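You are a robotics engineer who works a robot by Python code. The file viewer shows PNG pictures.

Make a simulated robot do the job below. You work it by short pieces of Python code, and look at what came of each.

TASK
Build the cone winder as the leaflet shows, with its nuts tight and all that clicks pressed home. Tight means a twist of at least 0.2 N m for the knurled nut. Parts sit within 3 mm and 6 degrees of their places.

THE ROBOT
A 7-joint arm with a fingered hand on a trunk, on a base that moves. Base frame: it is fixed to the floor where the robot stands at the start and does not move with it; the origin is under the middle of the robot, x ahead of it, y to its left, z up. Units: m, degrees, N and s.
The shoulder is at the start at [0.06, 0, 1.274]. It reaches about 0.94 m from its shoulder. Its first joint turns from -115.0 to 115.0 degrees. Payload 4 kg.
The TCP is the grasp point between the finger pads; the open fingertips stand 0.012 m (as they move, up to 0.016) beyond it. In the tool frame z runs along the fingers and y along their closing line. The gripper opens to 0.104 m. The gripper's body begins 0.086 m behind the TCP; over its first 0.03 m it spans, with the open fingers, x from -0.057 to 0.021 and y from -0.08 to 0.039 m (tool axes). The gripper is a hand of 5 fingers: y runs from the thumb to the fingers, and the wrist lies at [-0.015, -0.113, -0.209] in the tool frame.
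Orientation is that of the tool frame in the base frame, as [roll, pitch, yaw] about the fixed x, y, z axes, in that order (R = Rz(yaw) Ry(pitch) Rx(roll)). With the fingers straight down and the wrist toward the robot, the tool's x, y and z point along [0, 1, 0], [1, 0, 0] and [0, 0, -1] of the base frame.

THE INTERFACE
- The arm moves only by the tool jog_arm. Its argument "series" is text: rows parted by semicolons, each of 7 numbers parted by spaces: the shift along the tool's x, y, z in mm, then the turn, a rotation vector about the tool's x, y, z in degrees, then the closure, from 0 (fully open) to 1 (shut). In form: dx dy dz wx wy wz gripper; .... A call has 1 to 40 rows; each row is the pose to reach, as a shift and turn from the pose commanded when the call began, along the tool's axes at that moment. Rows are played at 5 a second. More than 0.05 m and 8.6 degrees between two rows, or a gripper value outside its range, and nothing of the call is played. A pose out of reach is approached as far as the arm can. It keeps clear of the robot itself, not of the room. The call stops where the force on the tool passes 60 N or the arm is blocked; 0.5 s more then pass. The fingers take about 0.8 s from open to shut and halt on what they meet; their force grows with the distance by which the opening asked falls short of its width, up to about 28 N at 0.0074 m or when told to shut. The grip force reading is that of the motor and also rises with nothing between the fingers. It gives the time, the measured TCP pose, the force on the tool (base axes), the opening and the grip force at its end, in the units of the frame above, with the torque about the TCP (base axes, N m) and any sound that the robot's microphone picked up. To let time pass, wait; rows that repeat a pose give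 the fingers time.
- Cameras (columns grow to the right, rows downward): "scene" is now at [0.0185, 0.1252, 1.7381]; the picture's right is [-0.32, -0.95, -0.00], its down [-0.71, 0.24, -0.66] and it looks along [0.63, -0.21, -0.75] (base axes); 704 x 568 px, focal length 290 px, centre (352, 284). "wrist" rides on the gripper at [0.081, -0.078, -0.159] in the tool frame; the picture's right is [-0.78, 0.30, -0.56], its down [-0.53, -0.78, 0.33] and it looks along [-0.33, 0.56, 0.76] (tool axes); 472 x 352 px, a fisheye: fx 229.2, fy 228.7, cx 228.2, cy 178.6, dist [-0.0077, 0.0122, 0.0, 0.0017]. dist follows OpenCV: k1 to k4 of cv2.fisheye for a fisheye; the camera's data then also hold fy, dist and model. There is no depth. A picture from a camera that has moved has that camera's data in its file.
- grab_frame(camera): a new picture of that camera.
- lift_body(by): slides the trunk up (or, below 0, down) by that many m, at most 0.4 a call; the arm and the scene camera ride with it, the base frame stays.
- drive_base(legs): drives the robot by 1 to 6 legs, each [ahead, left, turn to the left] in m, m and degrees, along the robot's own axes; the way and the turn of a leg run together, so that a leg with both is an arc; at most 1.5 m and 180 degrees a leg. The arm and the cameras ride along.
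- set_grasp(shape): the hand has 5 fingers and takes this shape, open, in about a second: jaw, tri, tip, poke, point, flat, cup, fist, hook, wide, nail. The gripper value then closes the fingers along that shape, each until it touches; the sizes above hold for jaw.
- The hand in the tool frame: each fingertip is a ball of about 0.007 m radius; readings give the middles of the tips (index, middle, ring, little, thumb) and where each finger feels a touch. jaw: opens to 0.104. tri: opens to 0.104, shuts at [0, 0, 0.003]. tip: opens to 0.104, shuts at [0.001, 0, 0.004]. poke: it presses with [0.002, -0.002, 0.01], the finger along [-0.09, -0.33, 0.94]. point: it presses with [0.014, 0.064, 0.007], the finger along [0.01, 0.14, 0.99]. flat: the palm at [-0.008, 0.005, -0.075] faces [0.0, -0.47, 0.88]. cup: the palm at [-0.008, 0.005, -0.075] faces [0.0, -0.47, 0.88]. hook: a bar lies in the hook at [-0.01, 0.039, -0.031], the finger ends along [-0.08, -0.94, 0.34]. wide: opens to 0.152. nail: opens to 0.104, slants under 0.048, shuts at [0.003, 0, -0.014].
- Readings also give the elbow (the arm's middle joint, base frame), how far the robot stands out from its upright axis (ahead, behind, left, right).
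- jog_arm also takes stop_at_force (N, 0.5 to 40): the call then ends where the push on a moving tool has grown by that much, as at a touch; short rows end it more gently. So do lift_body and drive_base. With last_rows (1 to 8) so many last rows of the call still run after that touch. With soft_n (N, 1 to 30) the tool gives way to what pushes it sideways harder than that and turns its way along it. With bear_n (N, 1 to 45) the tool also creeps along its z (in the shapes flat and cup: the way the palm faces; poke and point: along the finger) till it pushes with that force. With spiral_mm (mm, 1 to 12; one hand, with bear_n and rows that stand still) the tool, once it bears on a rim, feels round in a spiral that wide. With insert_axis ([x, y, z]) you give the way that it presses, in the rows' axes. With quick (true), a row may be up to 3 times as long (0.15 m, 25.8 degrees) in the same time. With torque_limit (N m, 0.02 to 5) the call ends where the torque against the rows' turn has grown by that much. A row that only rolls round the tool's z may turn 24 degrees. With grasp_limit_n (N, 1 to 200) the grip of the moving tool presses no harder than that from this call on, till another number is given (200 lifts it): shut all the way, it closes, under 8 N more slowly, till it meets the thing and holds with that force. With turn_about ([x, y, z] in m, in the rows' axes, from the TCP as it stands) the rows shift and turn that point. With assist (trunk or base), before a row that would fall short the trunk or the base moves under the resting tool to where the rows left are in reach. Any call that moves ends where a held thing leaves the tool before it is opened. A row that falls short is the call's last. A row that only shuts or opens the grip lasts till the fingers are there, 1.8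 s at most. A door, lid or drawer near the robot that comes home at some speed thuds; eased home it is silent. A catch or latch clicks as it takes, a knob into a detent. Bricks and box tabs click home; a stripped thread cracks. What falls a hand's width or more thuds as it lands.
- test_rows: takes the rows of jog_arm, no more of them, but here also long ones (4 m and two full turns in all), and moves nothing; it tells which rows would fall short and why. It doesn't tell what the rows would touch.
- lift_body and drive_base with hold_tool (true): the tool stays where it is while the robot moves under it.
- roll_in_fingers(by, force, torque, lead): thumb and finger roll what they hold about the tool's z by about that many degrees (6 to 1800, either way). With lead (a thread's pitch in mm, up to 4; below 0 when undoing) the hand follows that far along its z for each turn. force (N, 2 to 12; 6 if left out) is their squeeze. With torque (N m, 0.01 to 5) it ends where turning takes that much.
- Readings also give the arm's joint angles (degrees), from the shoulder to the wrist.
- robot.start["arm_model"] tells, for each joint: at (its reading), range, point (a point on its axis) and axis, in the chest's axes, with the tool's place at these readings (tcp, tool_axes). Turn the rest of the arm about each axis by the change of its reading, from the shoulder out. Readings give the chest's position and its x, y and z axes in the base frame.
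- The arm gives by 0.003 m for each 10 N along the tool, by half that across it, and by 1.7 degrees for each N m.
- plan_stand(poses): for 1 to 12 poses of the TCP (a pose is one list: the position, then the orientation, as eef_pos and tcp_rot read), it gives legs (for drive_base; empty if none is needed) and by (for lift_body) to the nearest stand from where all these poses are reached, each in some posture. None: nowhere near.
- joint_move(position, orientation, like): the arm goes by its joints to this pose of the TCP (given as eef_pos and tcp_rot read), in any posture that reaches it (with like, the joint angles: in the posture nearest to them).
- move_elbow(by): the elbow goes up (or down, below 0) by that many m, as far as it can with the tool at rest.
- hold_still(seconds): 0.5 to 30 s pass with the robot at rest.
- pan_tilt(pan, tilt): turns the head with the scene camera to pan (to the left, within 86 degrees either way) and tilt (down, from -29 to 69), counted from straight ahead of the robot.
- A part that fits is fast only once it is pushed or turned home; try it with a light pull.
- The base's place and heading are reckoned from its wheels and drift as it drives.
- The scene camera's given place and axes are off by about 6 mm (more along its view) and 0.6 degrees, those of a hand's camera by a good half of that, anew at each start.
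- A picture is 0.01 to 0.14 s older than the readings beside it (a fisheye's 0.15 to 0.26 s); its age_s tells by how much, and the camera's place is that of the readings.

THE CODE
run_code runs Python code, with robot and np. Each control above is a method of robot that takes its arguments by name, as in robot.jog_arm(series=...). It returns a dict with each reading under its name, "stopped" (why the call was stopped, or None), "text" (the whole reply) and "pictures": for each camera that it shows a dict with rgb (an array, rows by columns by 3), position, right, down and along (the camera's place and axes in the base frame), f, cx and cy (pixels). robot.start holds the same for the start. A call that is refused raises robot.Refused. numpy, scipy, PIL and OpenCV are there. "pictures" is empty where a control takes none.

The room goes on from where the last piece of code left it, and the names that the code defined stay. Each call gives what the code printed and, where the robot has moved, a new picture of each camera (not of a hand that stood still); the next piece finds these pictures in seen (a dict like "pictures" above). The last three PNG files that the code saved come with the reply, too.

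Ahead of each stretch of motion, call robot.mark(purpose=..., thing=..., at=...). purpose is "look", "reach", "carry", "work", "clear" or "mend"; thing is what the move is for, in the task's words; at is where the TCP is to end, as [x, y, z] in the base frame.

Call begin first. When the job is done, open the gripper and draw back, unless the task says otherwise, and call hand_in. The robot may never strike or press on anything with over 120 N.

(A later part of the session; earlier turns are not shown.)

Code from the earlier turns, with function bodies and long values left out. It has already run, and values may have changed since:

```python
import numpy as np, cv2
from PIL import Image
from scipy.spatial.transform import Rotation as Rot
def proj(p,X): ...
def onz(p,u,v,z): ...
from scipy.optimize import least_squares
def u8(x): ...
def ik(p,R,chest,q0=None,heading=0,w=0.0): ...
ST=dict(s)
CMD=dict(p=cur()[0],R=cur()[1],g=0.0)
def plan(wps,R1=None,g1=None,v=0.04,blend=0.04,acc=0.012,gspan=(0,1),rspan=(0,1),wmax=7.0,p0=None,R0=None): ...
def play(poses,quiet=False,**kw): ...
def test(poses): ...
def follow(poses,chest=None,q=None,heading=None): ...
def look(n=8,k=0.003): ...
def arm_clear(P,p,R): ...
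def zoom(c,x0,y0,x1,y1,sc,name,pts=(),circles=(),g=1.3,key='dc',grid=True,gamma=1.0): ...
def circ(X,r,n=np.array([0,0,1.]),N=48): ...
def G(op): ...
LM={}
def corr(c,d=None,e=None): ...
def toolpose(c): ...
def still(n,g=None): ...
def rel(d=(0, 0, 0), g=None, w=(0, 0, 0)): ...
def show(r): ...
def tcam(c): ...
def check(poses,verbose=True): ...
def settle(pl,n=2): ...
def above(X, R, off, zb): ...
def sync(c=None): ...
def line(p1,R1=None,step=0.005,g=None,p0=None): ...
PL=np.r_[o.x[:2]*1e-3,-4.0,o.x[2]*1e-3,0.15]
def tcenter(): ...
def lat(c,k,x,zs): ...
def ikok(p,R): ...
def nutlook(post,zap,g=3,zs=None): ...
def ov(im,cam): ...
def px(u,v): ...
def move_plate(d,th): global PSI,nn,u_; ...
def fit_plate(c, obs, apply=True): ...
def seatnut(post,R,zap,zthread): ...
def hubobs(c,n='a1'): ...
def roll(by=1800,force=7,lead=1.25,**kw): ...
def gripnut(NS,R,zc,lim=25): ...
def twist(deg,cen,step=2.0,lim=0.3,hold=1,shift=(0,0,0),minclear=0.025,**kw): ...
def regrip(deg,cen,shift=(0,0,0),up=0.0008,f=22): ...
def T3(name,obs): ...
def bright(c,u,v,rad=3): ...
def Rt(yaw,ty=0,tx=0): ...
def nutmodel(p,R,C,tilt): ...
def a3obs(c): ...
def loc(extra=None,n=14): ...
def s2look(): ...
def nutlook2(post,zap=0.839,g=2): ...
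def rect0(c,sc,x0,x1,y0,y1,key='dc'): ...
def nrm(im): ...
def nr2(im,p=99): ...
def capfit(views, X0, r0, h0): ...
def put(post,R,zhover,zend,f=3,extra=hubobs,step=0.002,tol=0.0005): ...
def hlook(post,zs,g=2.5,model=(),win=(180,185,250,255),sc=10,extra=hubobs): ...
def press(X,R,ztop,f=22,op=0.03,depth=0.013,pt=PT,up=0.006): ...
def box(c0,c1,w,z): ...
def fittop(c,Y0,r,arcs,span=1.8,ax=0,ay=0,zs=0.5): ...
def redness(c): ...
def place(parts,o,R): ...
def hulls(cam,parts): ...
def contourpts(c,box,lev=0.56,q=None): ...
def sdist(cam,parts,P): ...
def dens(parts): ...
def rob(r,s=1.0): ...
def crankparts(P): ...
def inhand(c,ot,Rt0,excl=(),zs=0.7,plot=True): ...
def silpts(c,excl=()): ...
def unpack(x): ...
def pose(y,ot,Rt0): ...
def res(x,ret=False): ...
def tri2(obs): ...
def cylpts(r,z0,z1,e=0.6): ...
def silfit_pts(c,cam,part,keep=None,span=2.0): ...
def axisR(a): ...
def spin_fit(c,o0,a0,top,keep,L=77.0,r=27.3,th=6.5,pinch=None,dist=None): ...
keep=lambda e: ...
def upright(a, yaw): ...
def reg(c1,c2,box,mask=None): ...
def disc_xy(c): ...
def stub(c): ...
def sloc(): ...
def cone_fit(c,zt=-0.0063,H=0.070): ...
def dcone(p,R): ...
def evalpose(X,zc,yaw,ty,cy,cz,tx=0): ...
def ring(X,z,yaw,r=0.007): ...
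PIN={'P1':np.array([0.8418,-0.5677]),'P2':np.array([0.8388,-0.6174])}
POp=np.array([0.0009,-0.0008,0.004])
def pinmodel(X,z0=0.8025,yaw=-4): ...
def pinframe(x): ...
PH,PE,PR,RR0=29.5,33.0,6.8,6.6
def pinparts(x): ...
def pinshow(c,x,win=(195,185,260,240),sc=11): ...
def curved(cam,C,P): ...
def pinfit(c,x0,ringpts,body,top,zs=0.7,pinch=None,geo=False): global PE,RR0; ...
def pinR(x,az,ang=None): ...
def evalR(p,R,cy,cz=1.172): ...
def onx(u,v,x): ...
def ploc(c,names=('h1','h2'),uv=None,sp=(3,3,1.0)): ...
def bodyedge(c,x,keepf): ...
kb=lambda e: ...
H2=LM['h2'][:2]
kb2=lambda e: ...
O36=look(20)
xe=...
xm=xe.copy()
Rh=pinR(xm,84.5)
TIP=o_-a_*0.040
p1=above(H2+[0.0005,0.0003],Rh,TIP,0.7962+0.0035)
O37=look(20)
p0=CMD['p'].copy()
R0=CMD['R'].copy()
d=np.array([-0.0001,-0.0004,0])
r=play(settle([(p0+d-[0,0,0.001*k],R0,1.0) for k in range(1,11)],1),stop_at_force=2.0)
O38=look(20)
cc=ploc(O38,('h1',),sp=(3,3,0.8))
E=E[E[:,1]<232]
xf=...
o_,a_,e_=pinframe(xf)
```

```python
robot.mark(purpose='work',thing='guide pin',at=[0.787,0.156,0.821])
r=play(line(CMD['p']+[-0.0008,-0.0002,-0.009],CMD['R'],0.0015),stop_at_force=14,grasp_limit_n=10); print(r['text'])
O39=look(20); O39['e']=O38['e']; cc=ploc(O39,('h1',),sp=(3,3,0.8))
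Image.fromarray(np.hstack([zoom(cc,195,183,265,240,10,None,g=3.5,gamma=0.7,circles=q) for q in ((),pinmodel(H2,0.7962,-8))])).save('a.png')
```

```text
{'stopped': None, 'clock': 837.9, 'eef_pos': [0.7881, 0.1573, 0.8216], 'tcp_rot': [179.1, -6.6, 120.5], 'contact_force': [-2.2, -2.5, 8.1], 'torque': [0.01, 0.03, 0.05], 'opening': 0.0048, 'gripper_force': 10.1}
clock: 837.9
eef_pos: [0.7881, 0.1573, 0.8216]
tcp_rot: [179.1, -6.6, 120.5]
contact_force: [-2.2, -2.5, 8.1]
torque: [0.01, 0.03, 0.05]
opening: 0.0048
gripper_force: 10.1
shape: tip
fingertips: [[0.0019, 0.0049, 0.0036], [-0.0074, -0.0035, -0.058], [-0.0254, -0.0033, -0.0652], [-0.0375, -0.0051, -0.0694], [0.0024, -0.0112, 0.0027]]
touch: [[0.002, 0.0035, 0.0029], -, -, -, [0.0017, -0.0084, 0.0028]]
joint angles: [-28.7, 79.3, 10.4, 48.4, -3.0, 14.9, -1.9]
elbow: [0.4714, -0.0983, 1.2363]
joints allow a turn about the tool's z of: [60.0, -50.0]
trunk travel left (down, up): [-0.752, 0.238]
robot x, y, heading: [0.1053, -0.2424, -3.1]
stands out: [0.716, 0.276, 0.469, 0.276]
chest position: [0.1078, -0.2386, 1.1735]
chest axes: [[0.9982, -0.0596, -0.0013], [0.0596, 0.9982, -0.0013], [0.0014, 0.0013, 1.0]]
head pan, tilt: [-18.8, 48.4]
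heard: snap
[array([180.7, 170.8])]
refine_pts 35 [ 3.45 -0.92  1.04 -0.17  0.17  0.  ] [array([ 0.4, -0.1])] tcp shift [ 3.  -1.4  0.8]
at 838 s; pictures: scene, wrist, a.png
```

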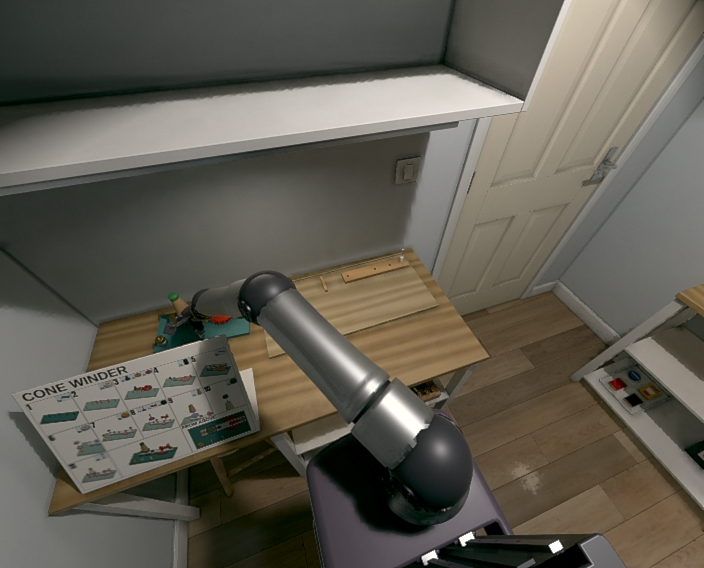

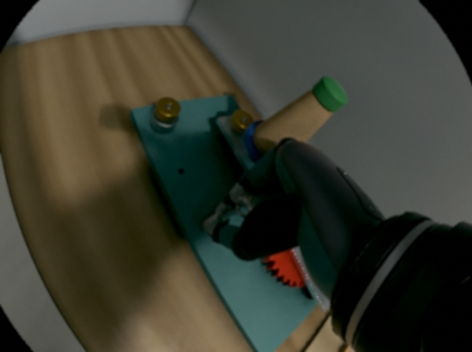

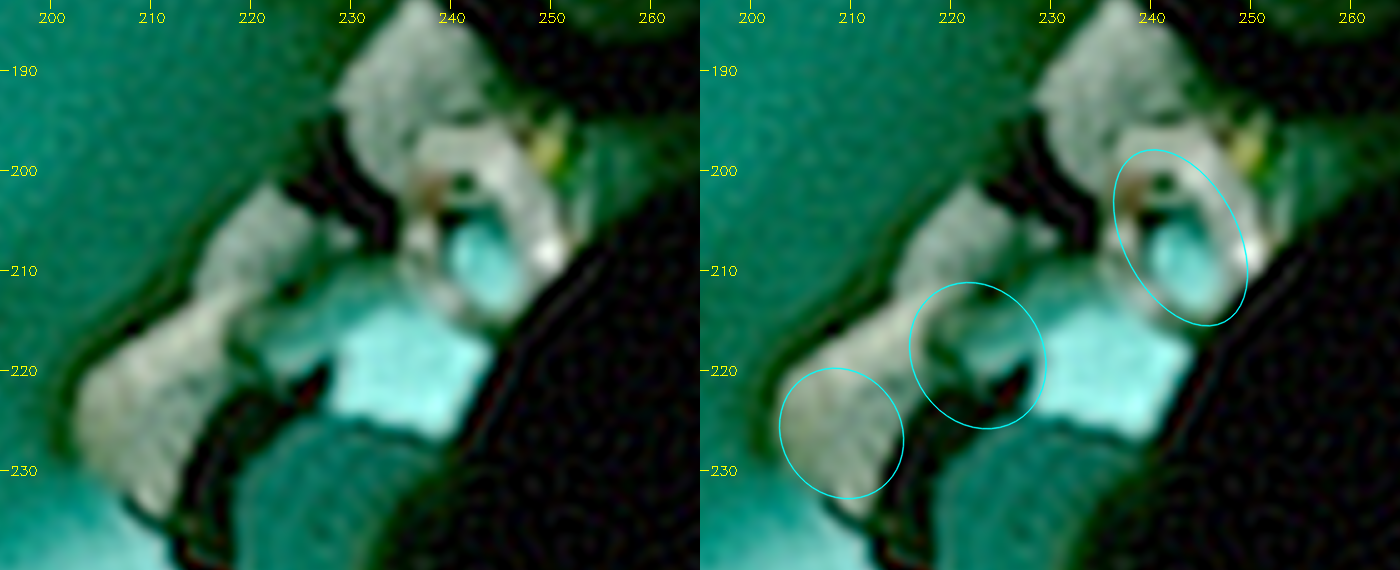

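```python
robot.mark(purpose='clear',thing='guide pin',at=[0.785,0.155,0.90])
p0=CMD['p'].copy(); R0=CMD['R'].copy()
pl=[(p0+[0,0,0.002],R0,G(0.018)),(p0+[0,0,0.005],R0,G(0.028)),(p0+[0,0,0.008],R0,G(0.030))]+[(p0+[-0.001,-0.001,z],R0,G(0.030)) for z in (0.016,0.03,0.046,0.06,0.07)]
r=play(settle(pl,2)); show(r)
O40=look(20); O40['e']=O39['e']; cc=ploc(O40,('h1',),sp=(3,3,0.8))
Image.fromarray(np.hstack([zoom(cc,172,200,232,255,12,None,g=2.8,gamma=0.7,circles=q) for q in ((),pinmodel(H2,0.7962,-8))])).save('a.png')
sync(O40)
Rp2=Rt(-90,8); tgt=above(PIN['P2']+[-0.002,0.0],Rp2,POp,0.888)
pl=plan([[0.775,0.10,0.925],[0.78,-0.1,0.93],[0.82,-0.55,0.925],tgt],Rp2,G(0.030),v=0.045,blend=0.05,acc=0.012,rspan=(0.25,0.95)); d,e=check(pl); print(test(pl+[(above(PIN['P2'],Rp2,POp,0.8245),Rp2,G(0.03))]))
```

```text
{'stopped': None, 'clock': 840.0, 'eef_pos': [0.7853, 0.157, 0.8883], 'tcp_rot': [179.2, -6.6, 120.5], 'contact_force': [-0.9, 0.7, -0.8], 'torque': [0.0, 0.0, -0.01], 'opening': 0.0293, 'gripper_force': 0.1}
mean force: [-0.2, -0.03, 0.36]
fingertips: [[-0.0003, 0.0221, 0.0041], [-0.0089, -0.0039, -0.0467], [-0.0257, -0.007, -0.056], [-0.0353, -0.008, -0.062], [-0.0004, -0.0224, 0.0027]]
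joint angles: [-28.5, 70.6, 9.9, 53.9, -2.7, 18.1, -0.8]
[array([166. , 191.6])]
refine_pts 39 [ 4.13 -1.84  0.23 -0.01 -0.09  0.01] [array([0., 0.])] tcp shift [ 4.4 -1.9  0.4]
rows 28 leaflet clear 0.053 ik err 0.0001 q [  9.  90. -59.  26.  29.  53.  73.]
every row is in reach
fingertips at the last pose, as now bent (base frame): [[0.838, -0.64, 0.824], [0.822, -0.614, 0.873], [0.805, -0.611, 0.88], [0.793, -0.61, 0.885], [0.838, -0.595, 0.825]]
at 840 s; pictures: scene, wrist, a.png
```

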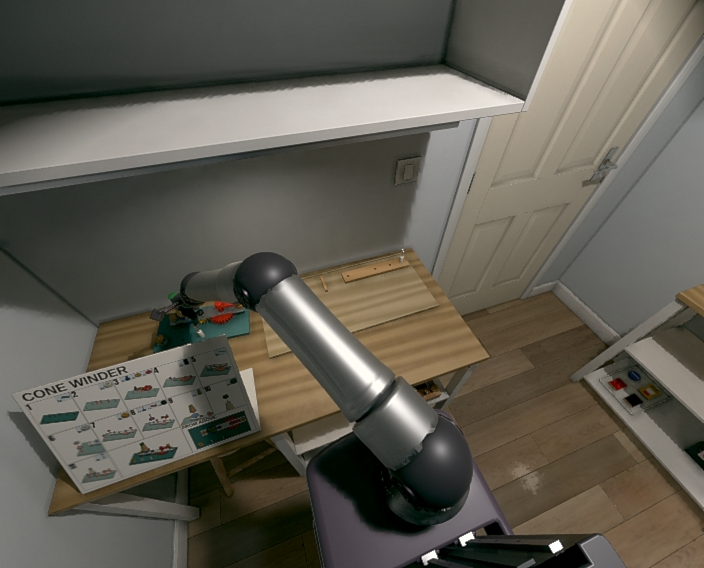

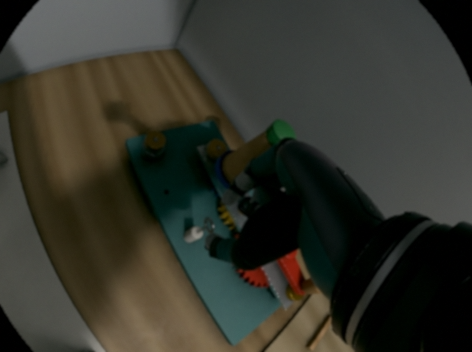

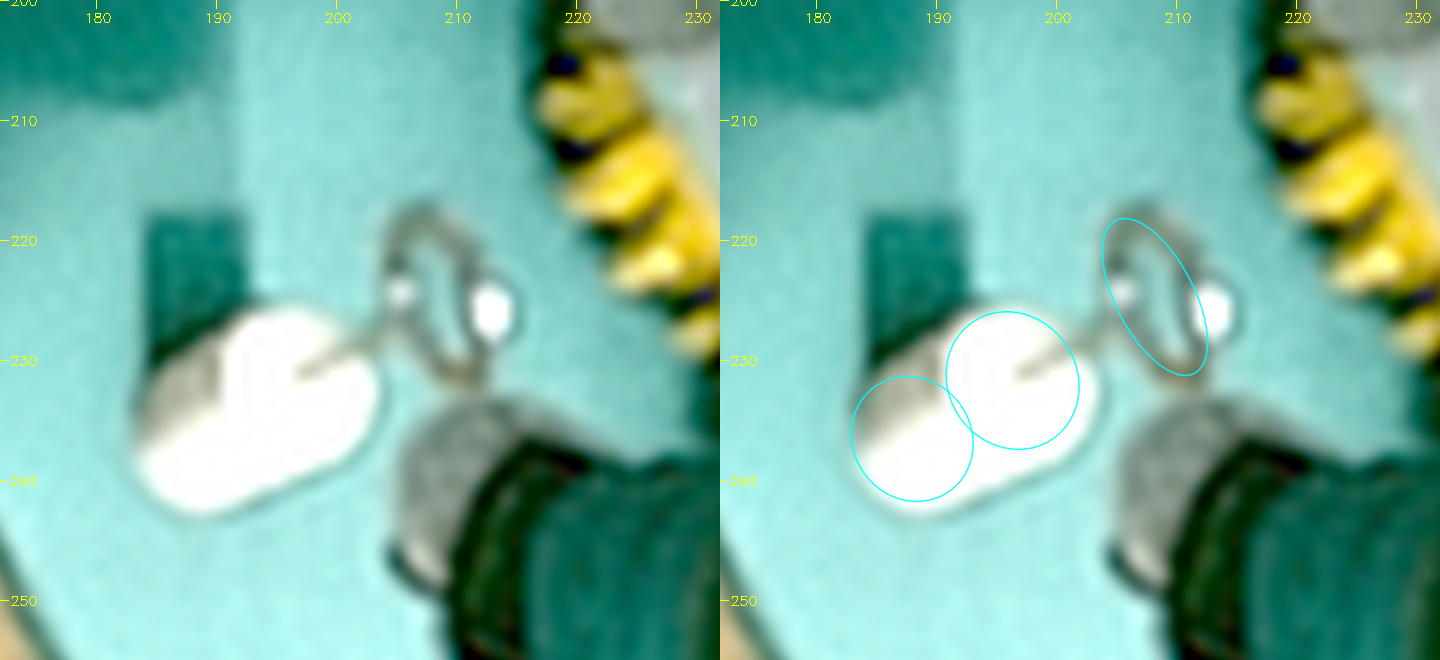

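```python
def ringscore(c,cam,C,az,R0=0.0066,rt=0.0016,ch=None):
    t=np.linspace(0,2*np.pi,72,endpoint=False)[:,None]; e=np.array([np.cos(np.radians(az)),np.sin(np.radians(az)),0]); return C+R0*(np.cos(t)*e+np.sin(t)*np.array([0,0,1.]))
def ringfit(c,cam,C0,az0,A,w=None,box=9,sig=1.05):
    # A: per-pixel "ringness" (0 background .. 1 ring)
    u,v=proj(cam,C0); yy,xx=np.mgrid[int(v)-box-2:int(v)+box+3,int(u)-box:int(u)+box+1]; k=4
    Y,X=np.mgrid[:yy.shape[0]*k,:yy.shape[1]*k]; X=(X+0.5)/k-0.5+xx[0,0]; Y=(Y+0.5)/k-0.5+yy[0,0]; sc=cam['f']/np.linalg.norm(C0-cam['position'])
    W=np.ones(yy.shape) if w is None else w(xx,yy).astype(float)
    def rend(x):
        P=ringscore(c,cam,C0,x[2],x[3]*1e-3); uv=proj(cam,P)+x[:2]; wire=proj(cam,np.linspace(C0-[0,0,x[3]*1e-3],C0-[0,0,0.03],30))+x[:2]
        uv=np.vstack([uv,(uv+np.roll(uv,1,0))/2,wire]); d=np.sqrt(((X[...,None]-uv[:,0])**2+(Y[...,None]-uv[:,1])**2).min(-1))
        M=np.clip((x[4]*1e-3*sc-d)*k/1.5+0.5,0,1); M=cv2.GaussianBlur(M,(0,0),sig*k); return cv2.resize(M,(yy.shape[1],yy.shape[0]),interpolation=cv2.INTER_AREA)*x[5]+x[6]
    o=least_squares(lambda x:((rend(x)-A[yy,xx])*W).ravel(),[0.5,0,az0,6.6,1.5,1,0],x_scale=[1,1,5,1,0.5,0.3,0.1],diff_step=None,loss='soft_l1',f_scale=0.15)
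    return o.x,np.hstack([A[yy,xx]*W,rend(o.x)*W])
cc=corr(O40,None,O40['e']); I=O40['avg']; q=I[...,0]/(I[...,1]+1); print(q[222,200],q[210,205],q[219,208],q[226,212])
A=(q-q[212:216,200:210].mean())/(0.95-q[212:216,200:210].mean())
x,im=ringfit(O40,cc,np.r_[H2,0.7962+0.062],82,A,w=lambda X,Y:(Y<232.5)&(X>203)&(X<216)); print(x.round(2))
Image.fromarray(u8(np.clip(cv2.resize(im,None,fx=24,fy=24,interpolation=cv2.INTER_CUBIC)*220,0,255))).save('a.png')
Image.fromarray(np.hstack([zoom(cc,198,212,220,238,18,None,g=2.0,gamma=0.8,circles=[ringscore(0,cc,onz(cc,*(proj(cc,np.r_[H2,0.8582])+x[:2]),0.8582),az)]) for az in (70,76,82)])).save('b.png')
print(PL, np.degrees(np.arctan2(*(LM['h1']-LM['h2'])[1::-1])))
```

```text
0.5690214 0.5152159 0.7033898 0.88152397
[ 1.14  1.12 73.43  6.89  2.33  0.55 -0.06]
[ 0.838   0.1488 -8.0416  0.2996  0.1489] 81.58186885435434
at 840 s; pictures: a.png, b.png
```

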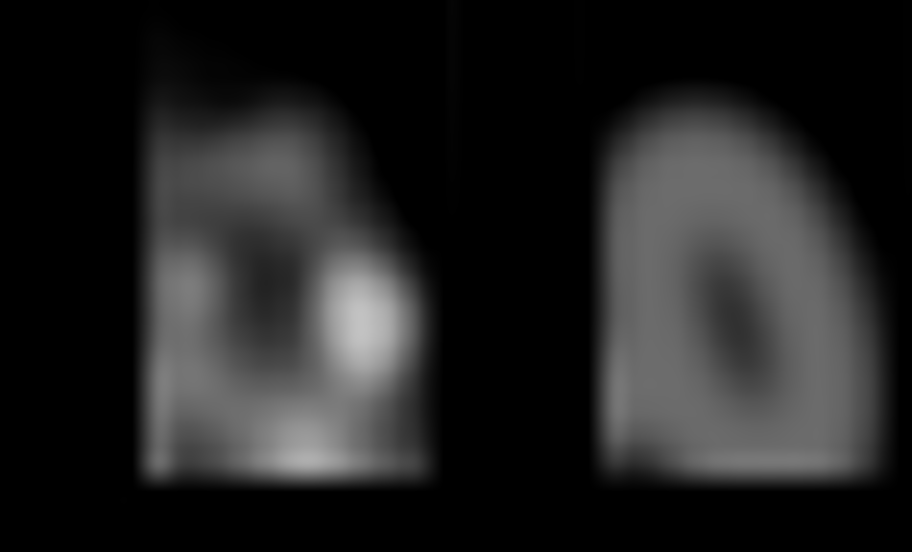

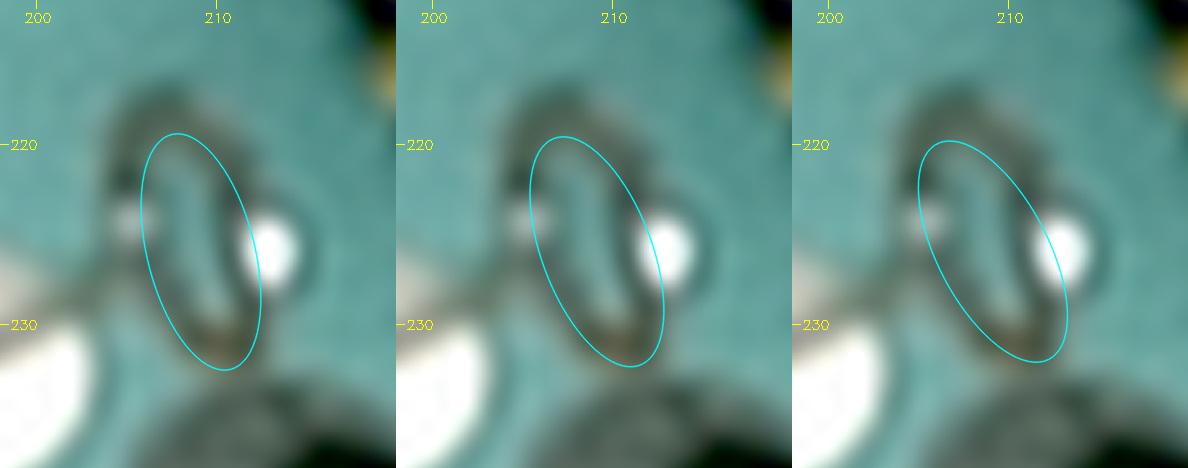

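```python
robot.mark(purpose='mend',thing='guide pin',at=[0.787,0.156,0.823])
CMD['p'],CMD['R']=O40['tp'][0].copy(),O40['tp'][1].copy(); R0=CMD['R'].copy()
Xq=onz(cc,196.8,231.6,0.7962+0.0295); print(Xq, H2)
POq=np.array([0.0009,-0.0015,0.004]); tgt=above(H2+[-0.0003,0],R0,POq,0.817)
pl=plan([tgt+[0,0,0.05],tgt],R0,G(0.026),acc=0.005,blend=0.008,v=0.02); print(check(pl),min(dcone(p,R) for p,R,g in pl))
r=play(settle(pl,2)); show(r)
O41=look(20); O41['e']=O40['e']; cc=ploc(O41,('h1',),sp=(3,3,0.8)); print('pin in tool',(CMD['R'].T@(np.r_[H2,0.817]-CMD['p'])*1e3).round(1))
Image.fromarray(np.hstack([zoom(cc,195,183,265,240,10,None,g=3.0,gamma=0.7,circles=q) for q in ((),pinmodel(H2,0.7962,-16))])).save('a.png')
```

```text
[0.7873 0.1561 0.8257] [0.7868 0.1563]
rows 7 leaflet clear 0.023 ik err 0.0001 q [-28.  79.  11.  49.  -3.  15.  -2.]
(np.float64(0.023058061656173204), np.float64(8.926786867227403e-05)) 0.008412657245090487
{'stopped': None, 'clock': 841.8, 'eef_pos': [0.7845, 0.1584, 0.8206], 'tcp_rot': [179.2, -6.6, 120.5], 'contact_force': [-0.9, -0.1, -0.5], 'torque': [0.03, -0.03, -0.01], 'opening': 0.0275, 'gripper_force': 0.0}
mean force: [-0.08, 0.04, -0.41]
fingertips: [[-0.0012, 0.0193, 0.004], [-0.0089, -0.0039, -0.0467], [-0.0257, -0.007, -0.056], [-0.0353, -0.008, -0.062], [0.0003, -0.0211, 0.0025]]
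joint angles: [-28.8, 78.8, 10.2, 49.5, -3.0, 14.3, -1.7]
[array([183.7, 169.4])]
refine_pts 34 [ 3.38 -0.79  1.59 -0.11  0.11 -0.11] [array([ 0.1, -0.2])] tcp shift [ 3.  -1.3  1.4]
pin in tool [-0.7 -0.7  4.2]
at 842 s; pictures: scene, wrist, a.png
```

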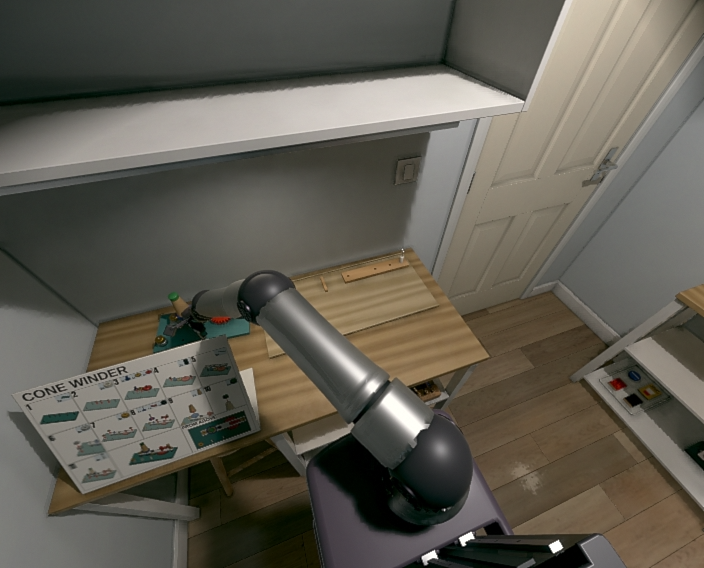

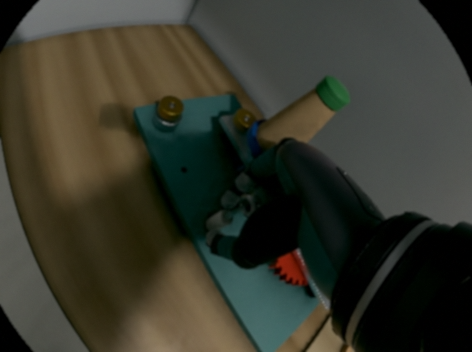

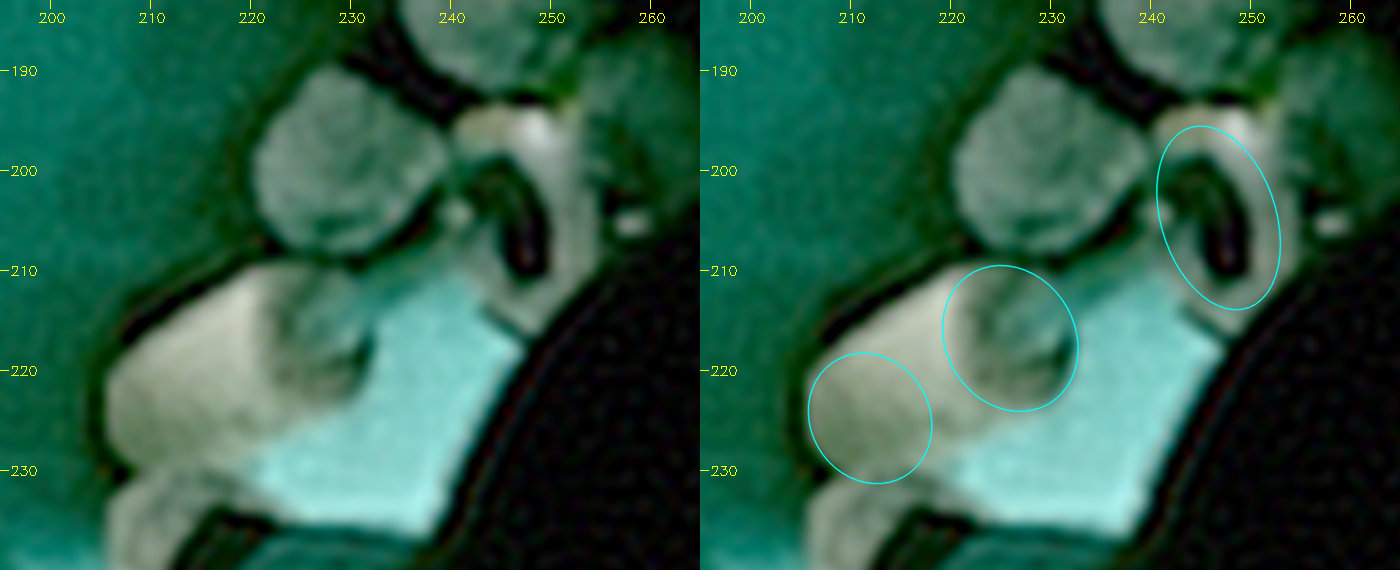

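```python
sh=(-1.0,0.5,0)
r=play([rel(sh,G(0.022))]+[rel(sh,1.0)]*3,grasp_limit_n=6); show(r); tc=tcenter()
O42=look(16)
C=CMD['p']+CMD['R']@np.r_[tc[:2],0.0035]; p0=CMD['p'].copy(); R0=CMD['R'].copy()
def turned(a): Z=Rot.from_euler('z',a,degrees=True).as_matrix(); return (C+Z@(p0-C),Z@R0,1.0)
r=play([turned(a) for a in (2,4.5,7,9,9,9)],torque_limit=0.09); print(r['text'])
O43=look(20); O43['e']=O41['e']; cc=ploc(O43,('h1',),sp=(3,3,0.8))
Image.fromarray(np.hstack([zoom(corr(O42,None,O41['e']),215,183,265,235,9.5,None,g=3.0,gamma=0.7,circles=pinmodel(H2,0.7962,-16)[:1])]+[zoom(cc,215,183,265,235,9.5,None,g=3.0,gamma=0.7,circles=pinmodel(H2,0.7962,a)[:1]) for a in (-16,-8)])).save('a.png')
```

```text
{'stopped': None, 'clock': 844.0, 'eef_pos': [0.7847, 0.157, 0.8212], 'tcp_rot': [179.2, -6.6, 120.5], 'contact_force': [-0.9, -0.2, 0.0], 'torque': [-0.01, 0.0, -0.01], 'opening': 0.0119, 'gripper_force': 6.6}
mean force: [-0.22, -0.3, -0.03]
fingertips: [[0.0006, 0.0121, 0.0038], [-0.0083, -0.0032, -0.0559], [-0.025, -0.0062, -0.0632], [-0.0361, -0.0075, -0.0684], [-0.0007, -0.0118, 0.0034]]
touch: [[0.0012, 0.007, 0.0035], -, -, -, [0.0005, -0.0071, 0.0024]]
joint angles: [-28.7, 78.8, 10.3, 49.5, -3.0, 14.4, -1.8]
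touch mid [ 0.8 -0.1  2.9]
{'stopped': None, 'clock': 845.8, 'eef_pos': [0.7862, 0.1571, 0.8213], 'tcp_rot': [179.1, -6.8, 129.5], 'contact_force': [-1.9, 0.0, 0.1], 'torque': [-0.01, 0.0, -0.03], 'opening': 0.0102, 'gripper_force': 5.4}
clock: 845.8
eef_pos: [0.7862, 0.1571, 0.8213]
tcp_rot: [179.1, -6.8, 129.5]
contact_force: [-1.9, 0.0, 0.1]
mean force: [-1.51, -0.68, 0.14]
torque: [-0.01, 0.0, -0.03]
opening: 0.0102
gripper_force: 5.4
shape: tip
fingertips: [[0.0006, 0.0121, 0.0038], [-0.0079, -0.0025, -0.0592], [-0.0247, -0.0054, -0.0655], [-0.0363, -0.0059, -0.0712], [0.001, -0.0129, 0.0029]]
touch: [[0.0007, 0.0074, 0.0036], -, -, -, [0.0008, -0.0074, 0.003]]
joint angles: [-23.0, 81.4, 21.2, 46.3, -5.8, 18.6, -15.9]
elbow: [0.4904, -0.1276, 1.2251]
joints allow a turn about the tool's z of: [70.0, -40.0]
trunk travel left (down, up): [-0.752, 0.238]
robot x, y, heading: [0.1053, -0.2423, -3.1]
stands out: [0.721, 0.276, 0.47, 0.276]
chest position: [0.1074, -0.2378, 1.1717]
chest axes: [[0.9982, -0.0595, -0.002], [0.0595, 0.9982, -0.0018], [0.0021, 0.0017, 1.0]]
head pan, tilt: [-18.8, 48.4]
[array([190.2, 166.8])]
refine_pts 32 [ 3.32 -1.09  0.99 -0.09  0.02 -0.13] [array([-0. , -0.2])] tcp shift [ 3.3 -1.6  0.9]
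at 846 s; pictures: scene, wrist, a.png
```

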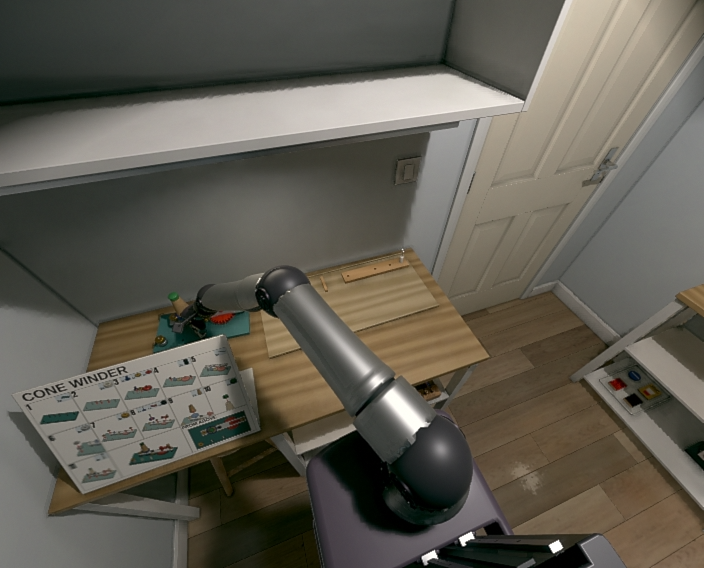

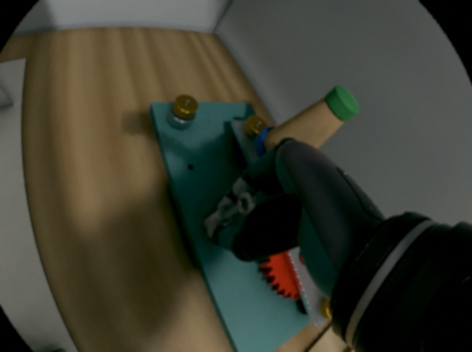

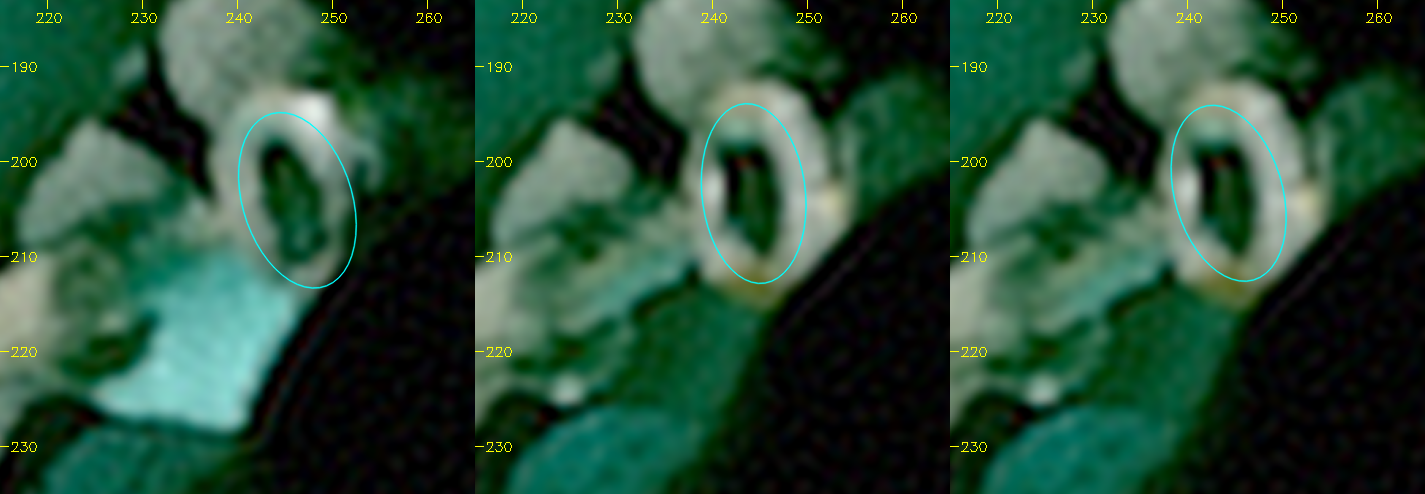

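```python
robot.mark(purpose='clear',thing='guide pin',at=[0.785,0.155,0.90])
sync(O43)
p0=CMD['p'].copy(); R0=CMD['R'].copy()
pl=[(p0,R0,G(0.022)),(p0+[-0.001,0,0.003],R0,G(0.030))]+[(p0+[-0.002,-0.001,z],R0,G(0.030)) for z in (0.012,0.028,0.048)]
r=play(pl,quiet=True); print(r['stopped'],r['contact_force'],r.get('touch'))
robot.mark(purpose='reach',thing='second guide pin',at=[0.837,-0.617,0.828])
Rp2=Rt(-90,8); tgt=above(PIN['P2']+[-0.002,0.0],Rp2,POp,0.888)
pl=plan([[CMD['p'][0],CMD['p'][1],0.925],[0.775,-0.1,0.93],[0.82,-0.55,0.925],tgt],Rp2,G(0.030),v=0.045,blend=0.03,acc=0.012,rspan=(0.25,0.95)); d,e=check(pl); t=test(pl); print(t, min(dcone(p,R) for p,R,g in pl)); assert d>0.025 and 'every row' in t
r=play(settle(pl,2)); show(r)
O44=look(20); c2=corr(O44); print(toolpose(O44)[0])
u,v=proj(c2,np.r_[PIN['P2'],0.84])
Image.fromarray(np.hstack([zoom(c2,u-30,v-28,u+30,v+28,12,None,g=1.8,gamma=0.8,circles=q) for q in ((),pinmodel(PIN['P2']))])).save('a.png')
```

```text
None [1.0, -0.7, 0.7] None
rows 30 leaflet clear 0.052 ik err 0.0001 q [  8.  90. -61.  26.  31.  54.  72.]
every row is in reach
fingertips at the last pose, as now bent (base frame): [[0.837, -0.641, 0.89], [0.821, -0.614, 0.94], [0.804, -0.611, 0.945], [0.792, -0.608, 0.951], [0.837, -0.595, 0.891]] 0.027972326170250555
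{'stopped': None, 'clock': 855.4, 'eef_pos': [0.8362, -0.6183, 0.8943], 'tcp_rot': [179.8, -8.2, 0.1], 'contact_force': [0.8, -0.4, -0.3], 'torque': [-0.03, -0.01, -0.01], 'opening': 0.0304, 'gripper_force': 0.0}
mean force: [-0.01, 0.08, -0.11]
fingertips: [[0.0004, 0.022, 0.0046], [-0.0087, -0.0049, -0.0465], [-0.0239, -0.0071, -0.0553], [-0.0358, -0.0092, -0.0615], [-0.0003, -0.0234, 0.0023]]
joint angles: [7.6, 88.8, -58.0, 27.4, 27.7, 52.9, 72.8]
[ 0.8356 -0.6174  0.8937]
at 855 s; pictures: scene, wrist, a.png
```

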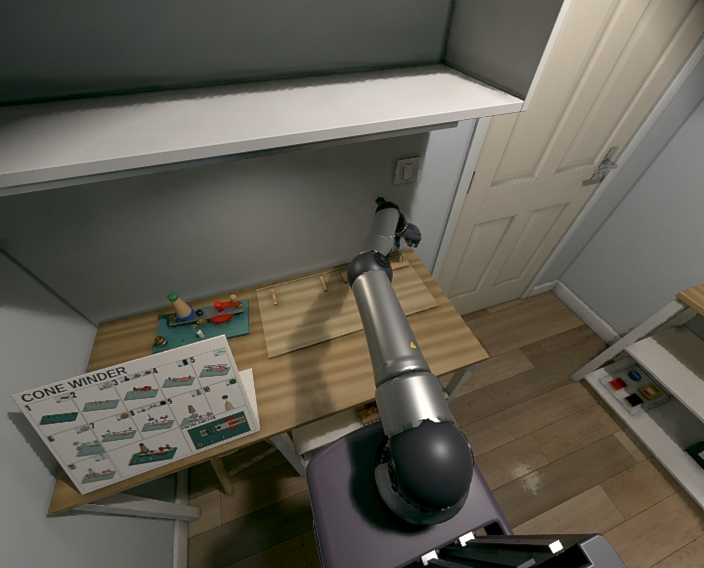

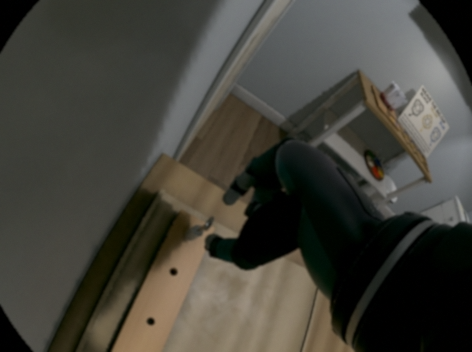

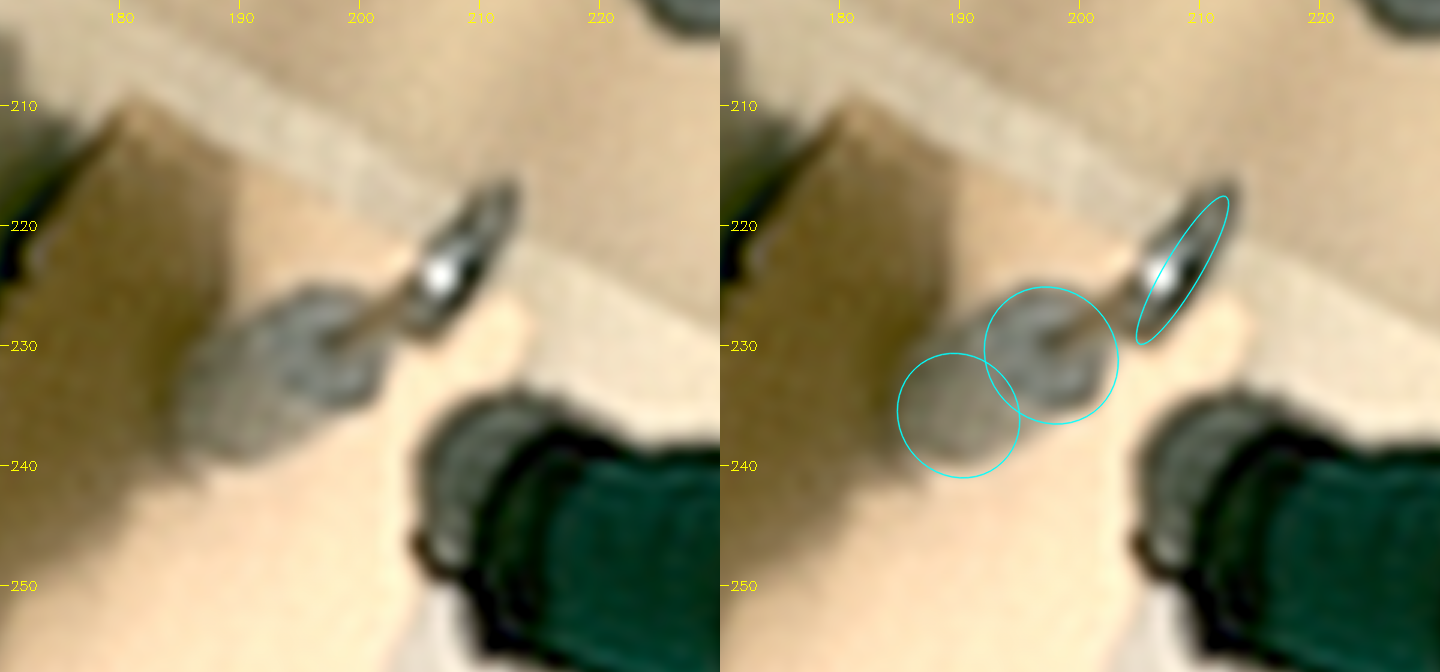

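```python
X2=(onz(c2,197.2,230.2,0.832)+onz(c2,208.5,223,0.8643))[:2]/2; print(X2,onz(c2,197.2,230.2,0.832),onz(c2,208.5,223,0.8643),onz(c2,189.6,234.8,0.8025))
sync(O44); POq=np.array([0.0008,-0.0008,0.004])
tgt=above(X2,Rp2,POq,0.8235)
pl=plan([tgt+[0,0,0.052],tgt],Rp2,G(0.030),acc=0.005,blend=0.008,v=0.02)
r=play(settle(pl,2)); show(r)
O45=look(20); c2=corr(O45); p,R=toolpose(O45); print(p+R@POq, R.T@(np.r_[X2,0.8235]-p)*1e3)
Image.fromarray(np.hstack([zoom(c2,195,183,265,240,10,None,g=2.2,gamma=0.8,circles=q) for q in ((),pinmodel(X2))])).save('a.png')
```

```text
[ 0.8392 -0.618 ] [ 0.8395 -0.6177  0.832 ] [ 0.8389 -0.6183  0.8643] [ 0.8397 -0.6183  0.8025]
{'stopped': None, 'clock': 857.3, 'eef_pos': [0.8373, -0.6194, 0.8277], 'tcp_rot': [-179.9, -7.6, 0.0], 'contact_force': [-0.2, 0.4, 0.3], 'torque': [0.0, 0.01, -0.02], 'opening': 0.0304, 'gripper_force': 0.2}
mean force: [-0.16, -0.04, -0.24]
fingertips: [[0.0004, 0.022, 0.0046], [-0.0087, -0.0049, -0.0465], [-0.0239, -0.0071, -0.0553], [-0.0358, -0.0092, -0.0615], [-0.0003, -0.0234, 0.0023]]
joint angles: [13.3, 97.9, -58.8, 13.6, 25.8, 55.1, 79.4]
[ 0.8392 -0.6179  0.8237] [ 0.8164 -0.7385  4.1697]
at 857 s; pictures: scene, wrist, a.png
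```

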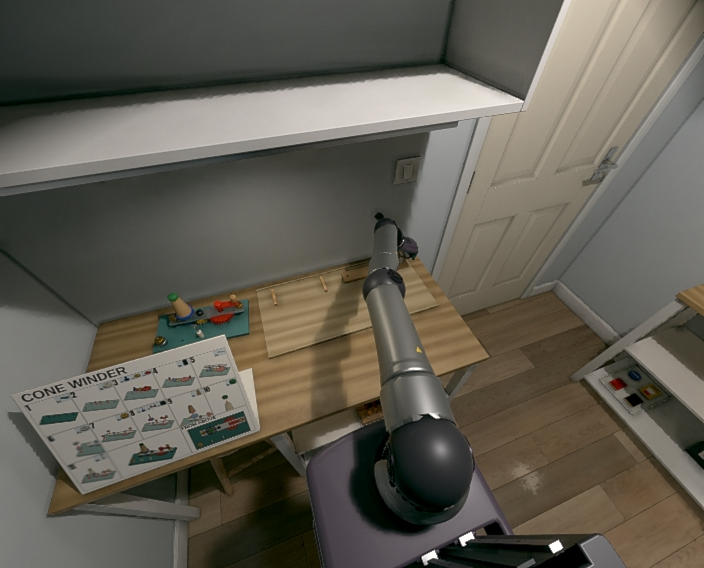

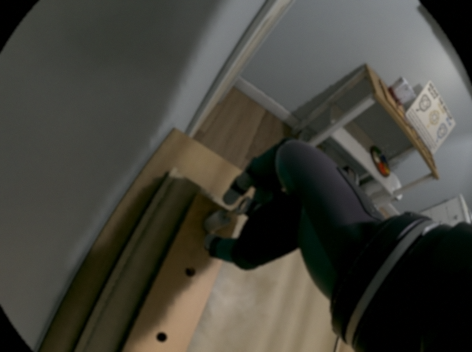

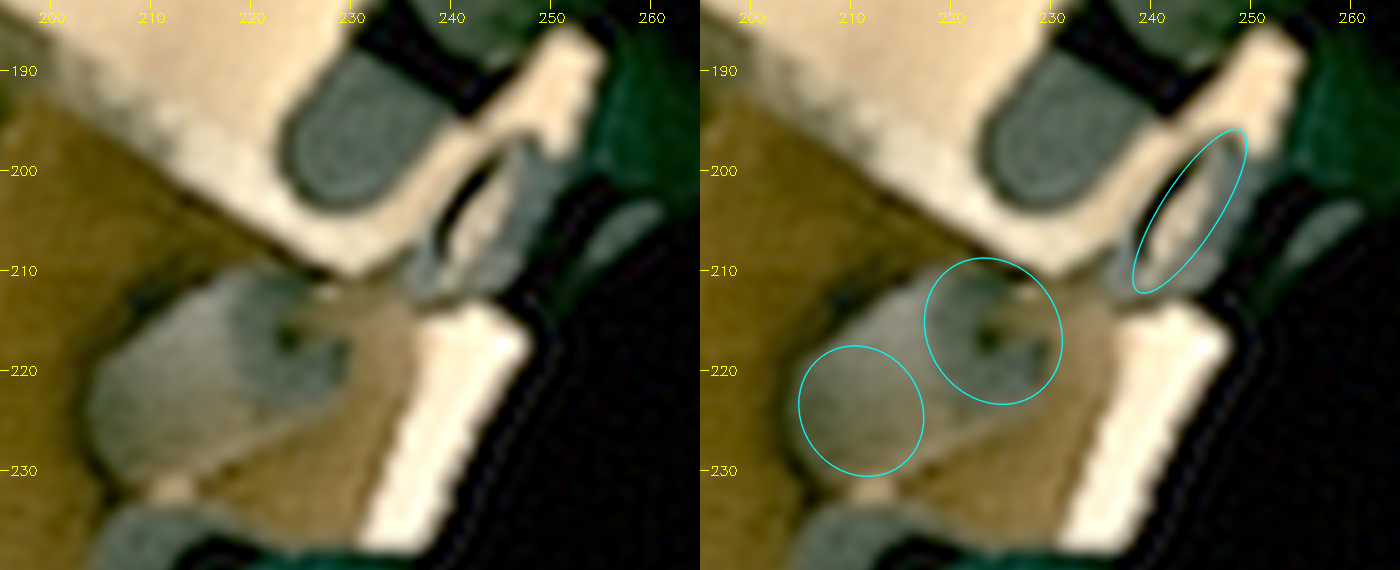

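```python
r=play(still(1,G(0.022))+still(3,1.0),grasp_limit_n=6); show(r); tc=tcenter(); assert tc is not None
robot.mark(purpose='carry',thing='second guide pin',at=[0.796,0.218,0.823])
p0=CMD['p'].copy()
r=play(settle([(p0+[0,0,k*1e-3],CMD['R'],1.0) for k in (3,8,15,25,38,48)],2)); show(r); tcenter()
O46=look(20)
Image.fromarray(np.hstack([zoom(tcam(c_),195,185,260,240,11,None,g=2.2,gamma=0.8) for c_ in (O45,O46)])).save('a.png')
```

```text
{'stopped': None, 'clock': 859.4, 'eef_pos': [0.8383, -0.6202, 0.8281], 'tcp_rot': [-179.9, -7.6, 0.0], 'contact_force': [0.2, 0.3, -0.2], 'torque': [-0.01, 0.02, 0.0], 'opening': 0.0103, 'gripper_force': 5.6}
mean force: [-0.28, -0.03, 0.03]
fingertips: [[0.0008, 0.0131, 0.0035], [-0.0077, -0.0027, -0.0531], [-0.025, -0.0068, -0.0605], [-0.036, -0.0072, -0.0677], [-0.0004, -0.0112, 0.0031]]
touch: [[0.0001, 0.0081, 0.0039], -, -, -, [0.0011, -0.0057, 0.0027]]
joint angles: [13.8, 98.1, -58.9, 12.6, 25.7, 55.6, 79.6]
touch mid [0.6 1.2 3.3]
{'stopped': None, 'clock': 861.3, 'eef_pos': [0.8379, -0.6207, 0.8774], 'tcp_rot': [-179.9, -7.6, 0.0], 'contact_force': [0.2, 0.7, 0.2], 'torque': [-0.02, 0.04, -0.01], 'opening': 0.0103, 'gripper_force': 6.5}
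mean force: [-0.07, 0.06, -0.4]
fingertips: [[0.0008, 0.0131, 0.0035], [-0.0073, -0.0024, -0.0586], [-0.0252, -0.0042, -0.0648], [-0.0371, -0.0048, -0.0702], [-0.0004, -0.0112, 0.0031]]
touch: [[0.0001, 0.008, 0.0037], -, -, -, [0.0007, -0.0039, 0.0028]]
joint angles: [9.8, 91.3, -57.1, 22.6, 26.0, 54.2, 74.6]
touch mid [0.4 2.1 3.3]
at 861 s; pictures: scene, wrist, a.png
```

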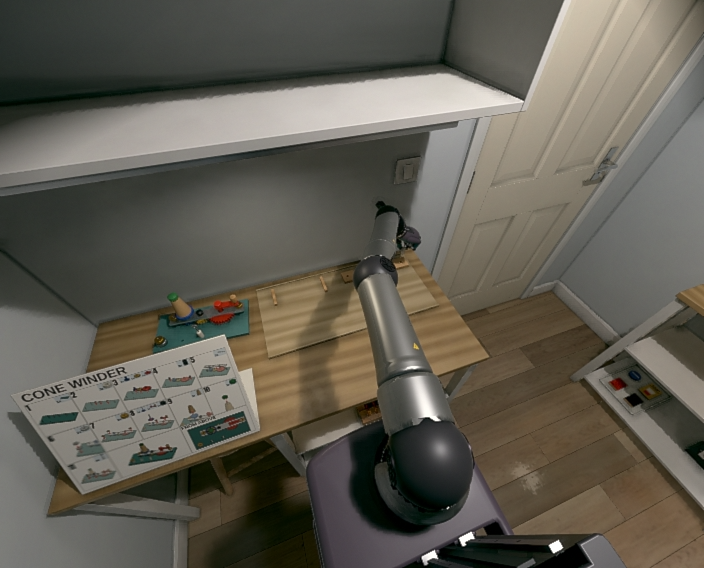

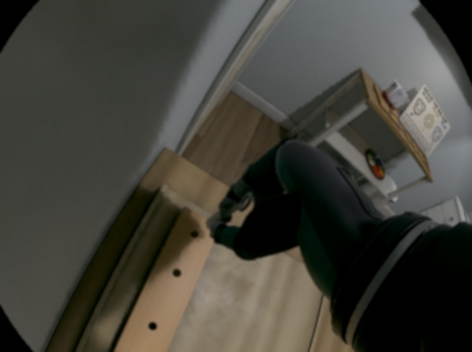

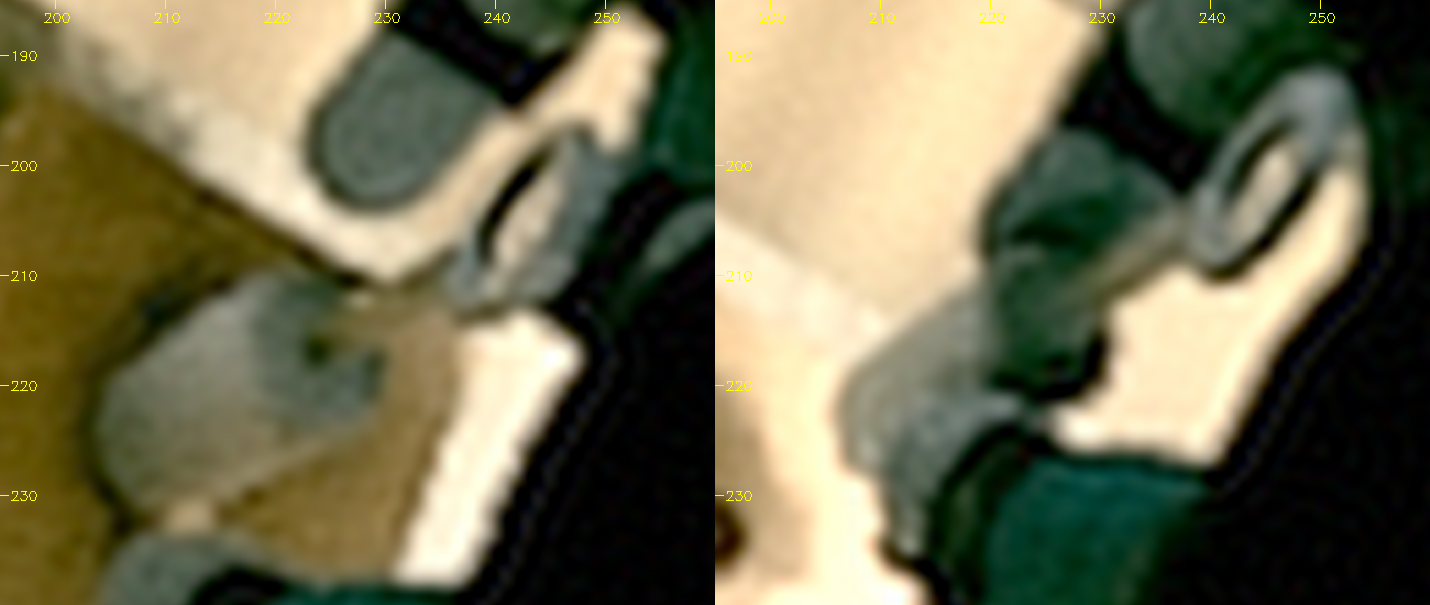

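```python
p45,R45=toolpose(O45); o45=R45.T@(np.r_[X2,0.832]-p45); a45=R45[2]; e45=R45.T@np.array([np.cos(np.radians(266)),np.sin(np.radians(266)),0]); x45=np.r_[o45*1e3,a45[:2]/-a45[2],np.degrees(np.arctan2(e45[0],e45[1]))]; print(x45)
xa2=pinfit(O45,x45,[(247,198),(248.5,202),(246,208),(241,212),(237.5,211),(239,205),(242.5,200)],[(203.5,224),(205,220),(209,216),(214,212.3),(205,229),(210,231),(218,228.5)],[(223,209.3),(217.3,216),(230,219),(226,223.3)])
kb3=lambda e:(e[:,0]<218)&((e[:,1]<221)|(e[:,0]<209))&(e[:,1]<228)
x0_=xa2.copy(); x0_[:2]=[1.3,1.8]; E=bodyedge(O46,x0_,kb3); print(E.round(1).tolist())
xg=pinfit(O46,x0_,[(250,193.5),(251.3,197),(248.5,203),(244,207.5),(240.5,208.3),(239.8,204.5),(242,199.5),(246,195)],E,[(219,213),(231,215),(228,220.5)],pinch=(0.4,1.3,3.3))
Image.fromarray(np.hstack([pinshow(O45,xa2),pinshow(O46,xg)])).save('a.png')
o_,a_,e_=pinframe(xg); Rh1=pinR(xg,262); print('yaw',np.degrees(np.arctan2(Rh1[1,1],Rh1[0,1])),Rh1.round(3)); TIP=o_-a_*0.040; H1=LM['h1'][:2]
for cy in (0.1,0.14,0.17): print(cy,evalR(above(H1,Rh1,TIP,0.7962-0.013),Rh1,cy))
def driveclear(p,R,q,dy):
    ch=np.array(ST['chest position']); q,e,P=ik(p,R,ch,q,-3.1); return round(min(arm_clear(P+[0.054*d,d,0],p+[0.054*d,d,0],R) for d in np.linspace(0,dy,15)),3),P[3].round(3)
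print(driveclear(CMD['p'],CMD['R'],np.radians(ST['joint angles']),0.39))
pl=plan([[0.76,-0.45,0.94]],Rh1,None,v=0.045,acc=0.012); q=follow(pl)[-1][0]; print(driveclear(pl[-1][0],Rh1,q,0.39),np.degrees(q).round())
```

```text
[ 1.9424 -0.7439 -4.2554  0.1337 -0.0006 -4.0012]
pin [ 2.364 -1.285 -3.824  0.112  0.007 -0.654] sd [0.343 0.378 0.675 0.005 0.008 2.196] rms 1.15
[[208.6, 217.4], [209.8, 216.5], [211.0, 215.6], [212.2, 214.7], [213.5, 213.7], [214.9, 212.9], [216.2, 211.8], [217.7, 211.0], [206.7, 227.5], [206.1, 226.1], [205.9, 224.7], [205.6, 223.5], [205.5, 222.2], [206.0, 221.1], [206.4, 220.1], [206.7, 219.2], [207.4, 218.5], [208.0, 217.9]]
pin [ 0.815  1.807 -3.186  0.129  0.055  1.767] sd [0.295 0.338 0.597 0.004 0.007 2.194] rms 1.21
yaw -99.75503928770038 [[ 0.979 -0.169  0.117]
 [-0.161 -0.984 -0.075]
 [ 0.128  0.054 -0.99 ]]
0.1 (np.float64(0.0), np.float64(0.024), np.float64(0.033), array([-35.,  86., -26.,  40., -10.,  75., 132.]))
0.14 (np.float64(0.0001), np.float64(0.031), np.float64(0.033), array([-34.,  83., -28.,  47., -10.,  69., 130.]))
0.17 (np.float64(0.0), np.float64(0.035), np.float64(0.033), array([-33.,  81., -29.,  51., -10.,  65., 128.]))
(np.float64(0.052), array([ 0.508, -0.321,  1.164]))
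(np.float64(0.109), array([ 0.482, -0.114,  1.255])) [-25.  76. -62.  68.  25.  51.  85.]
at 861 s; pictures: a.png
```

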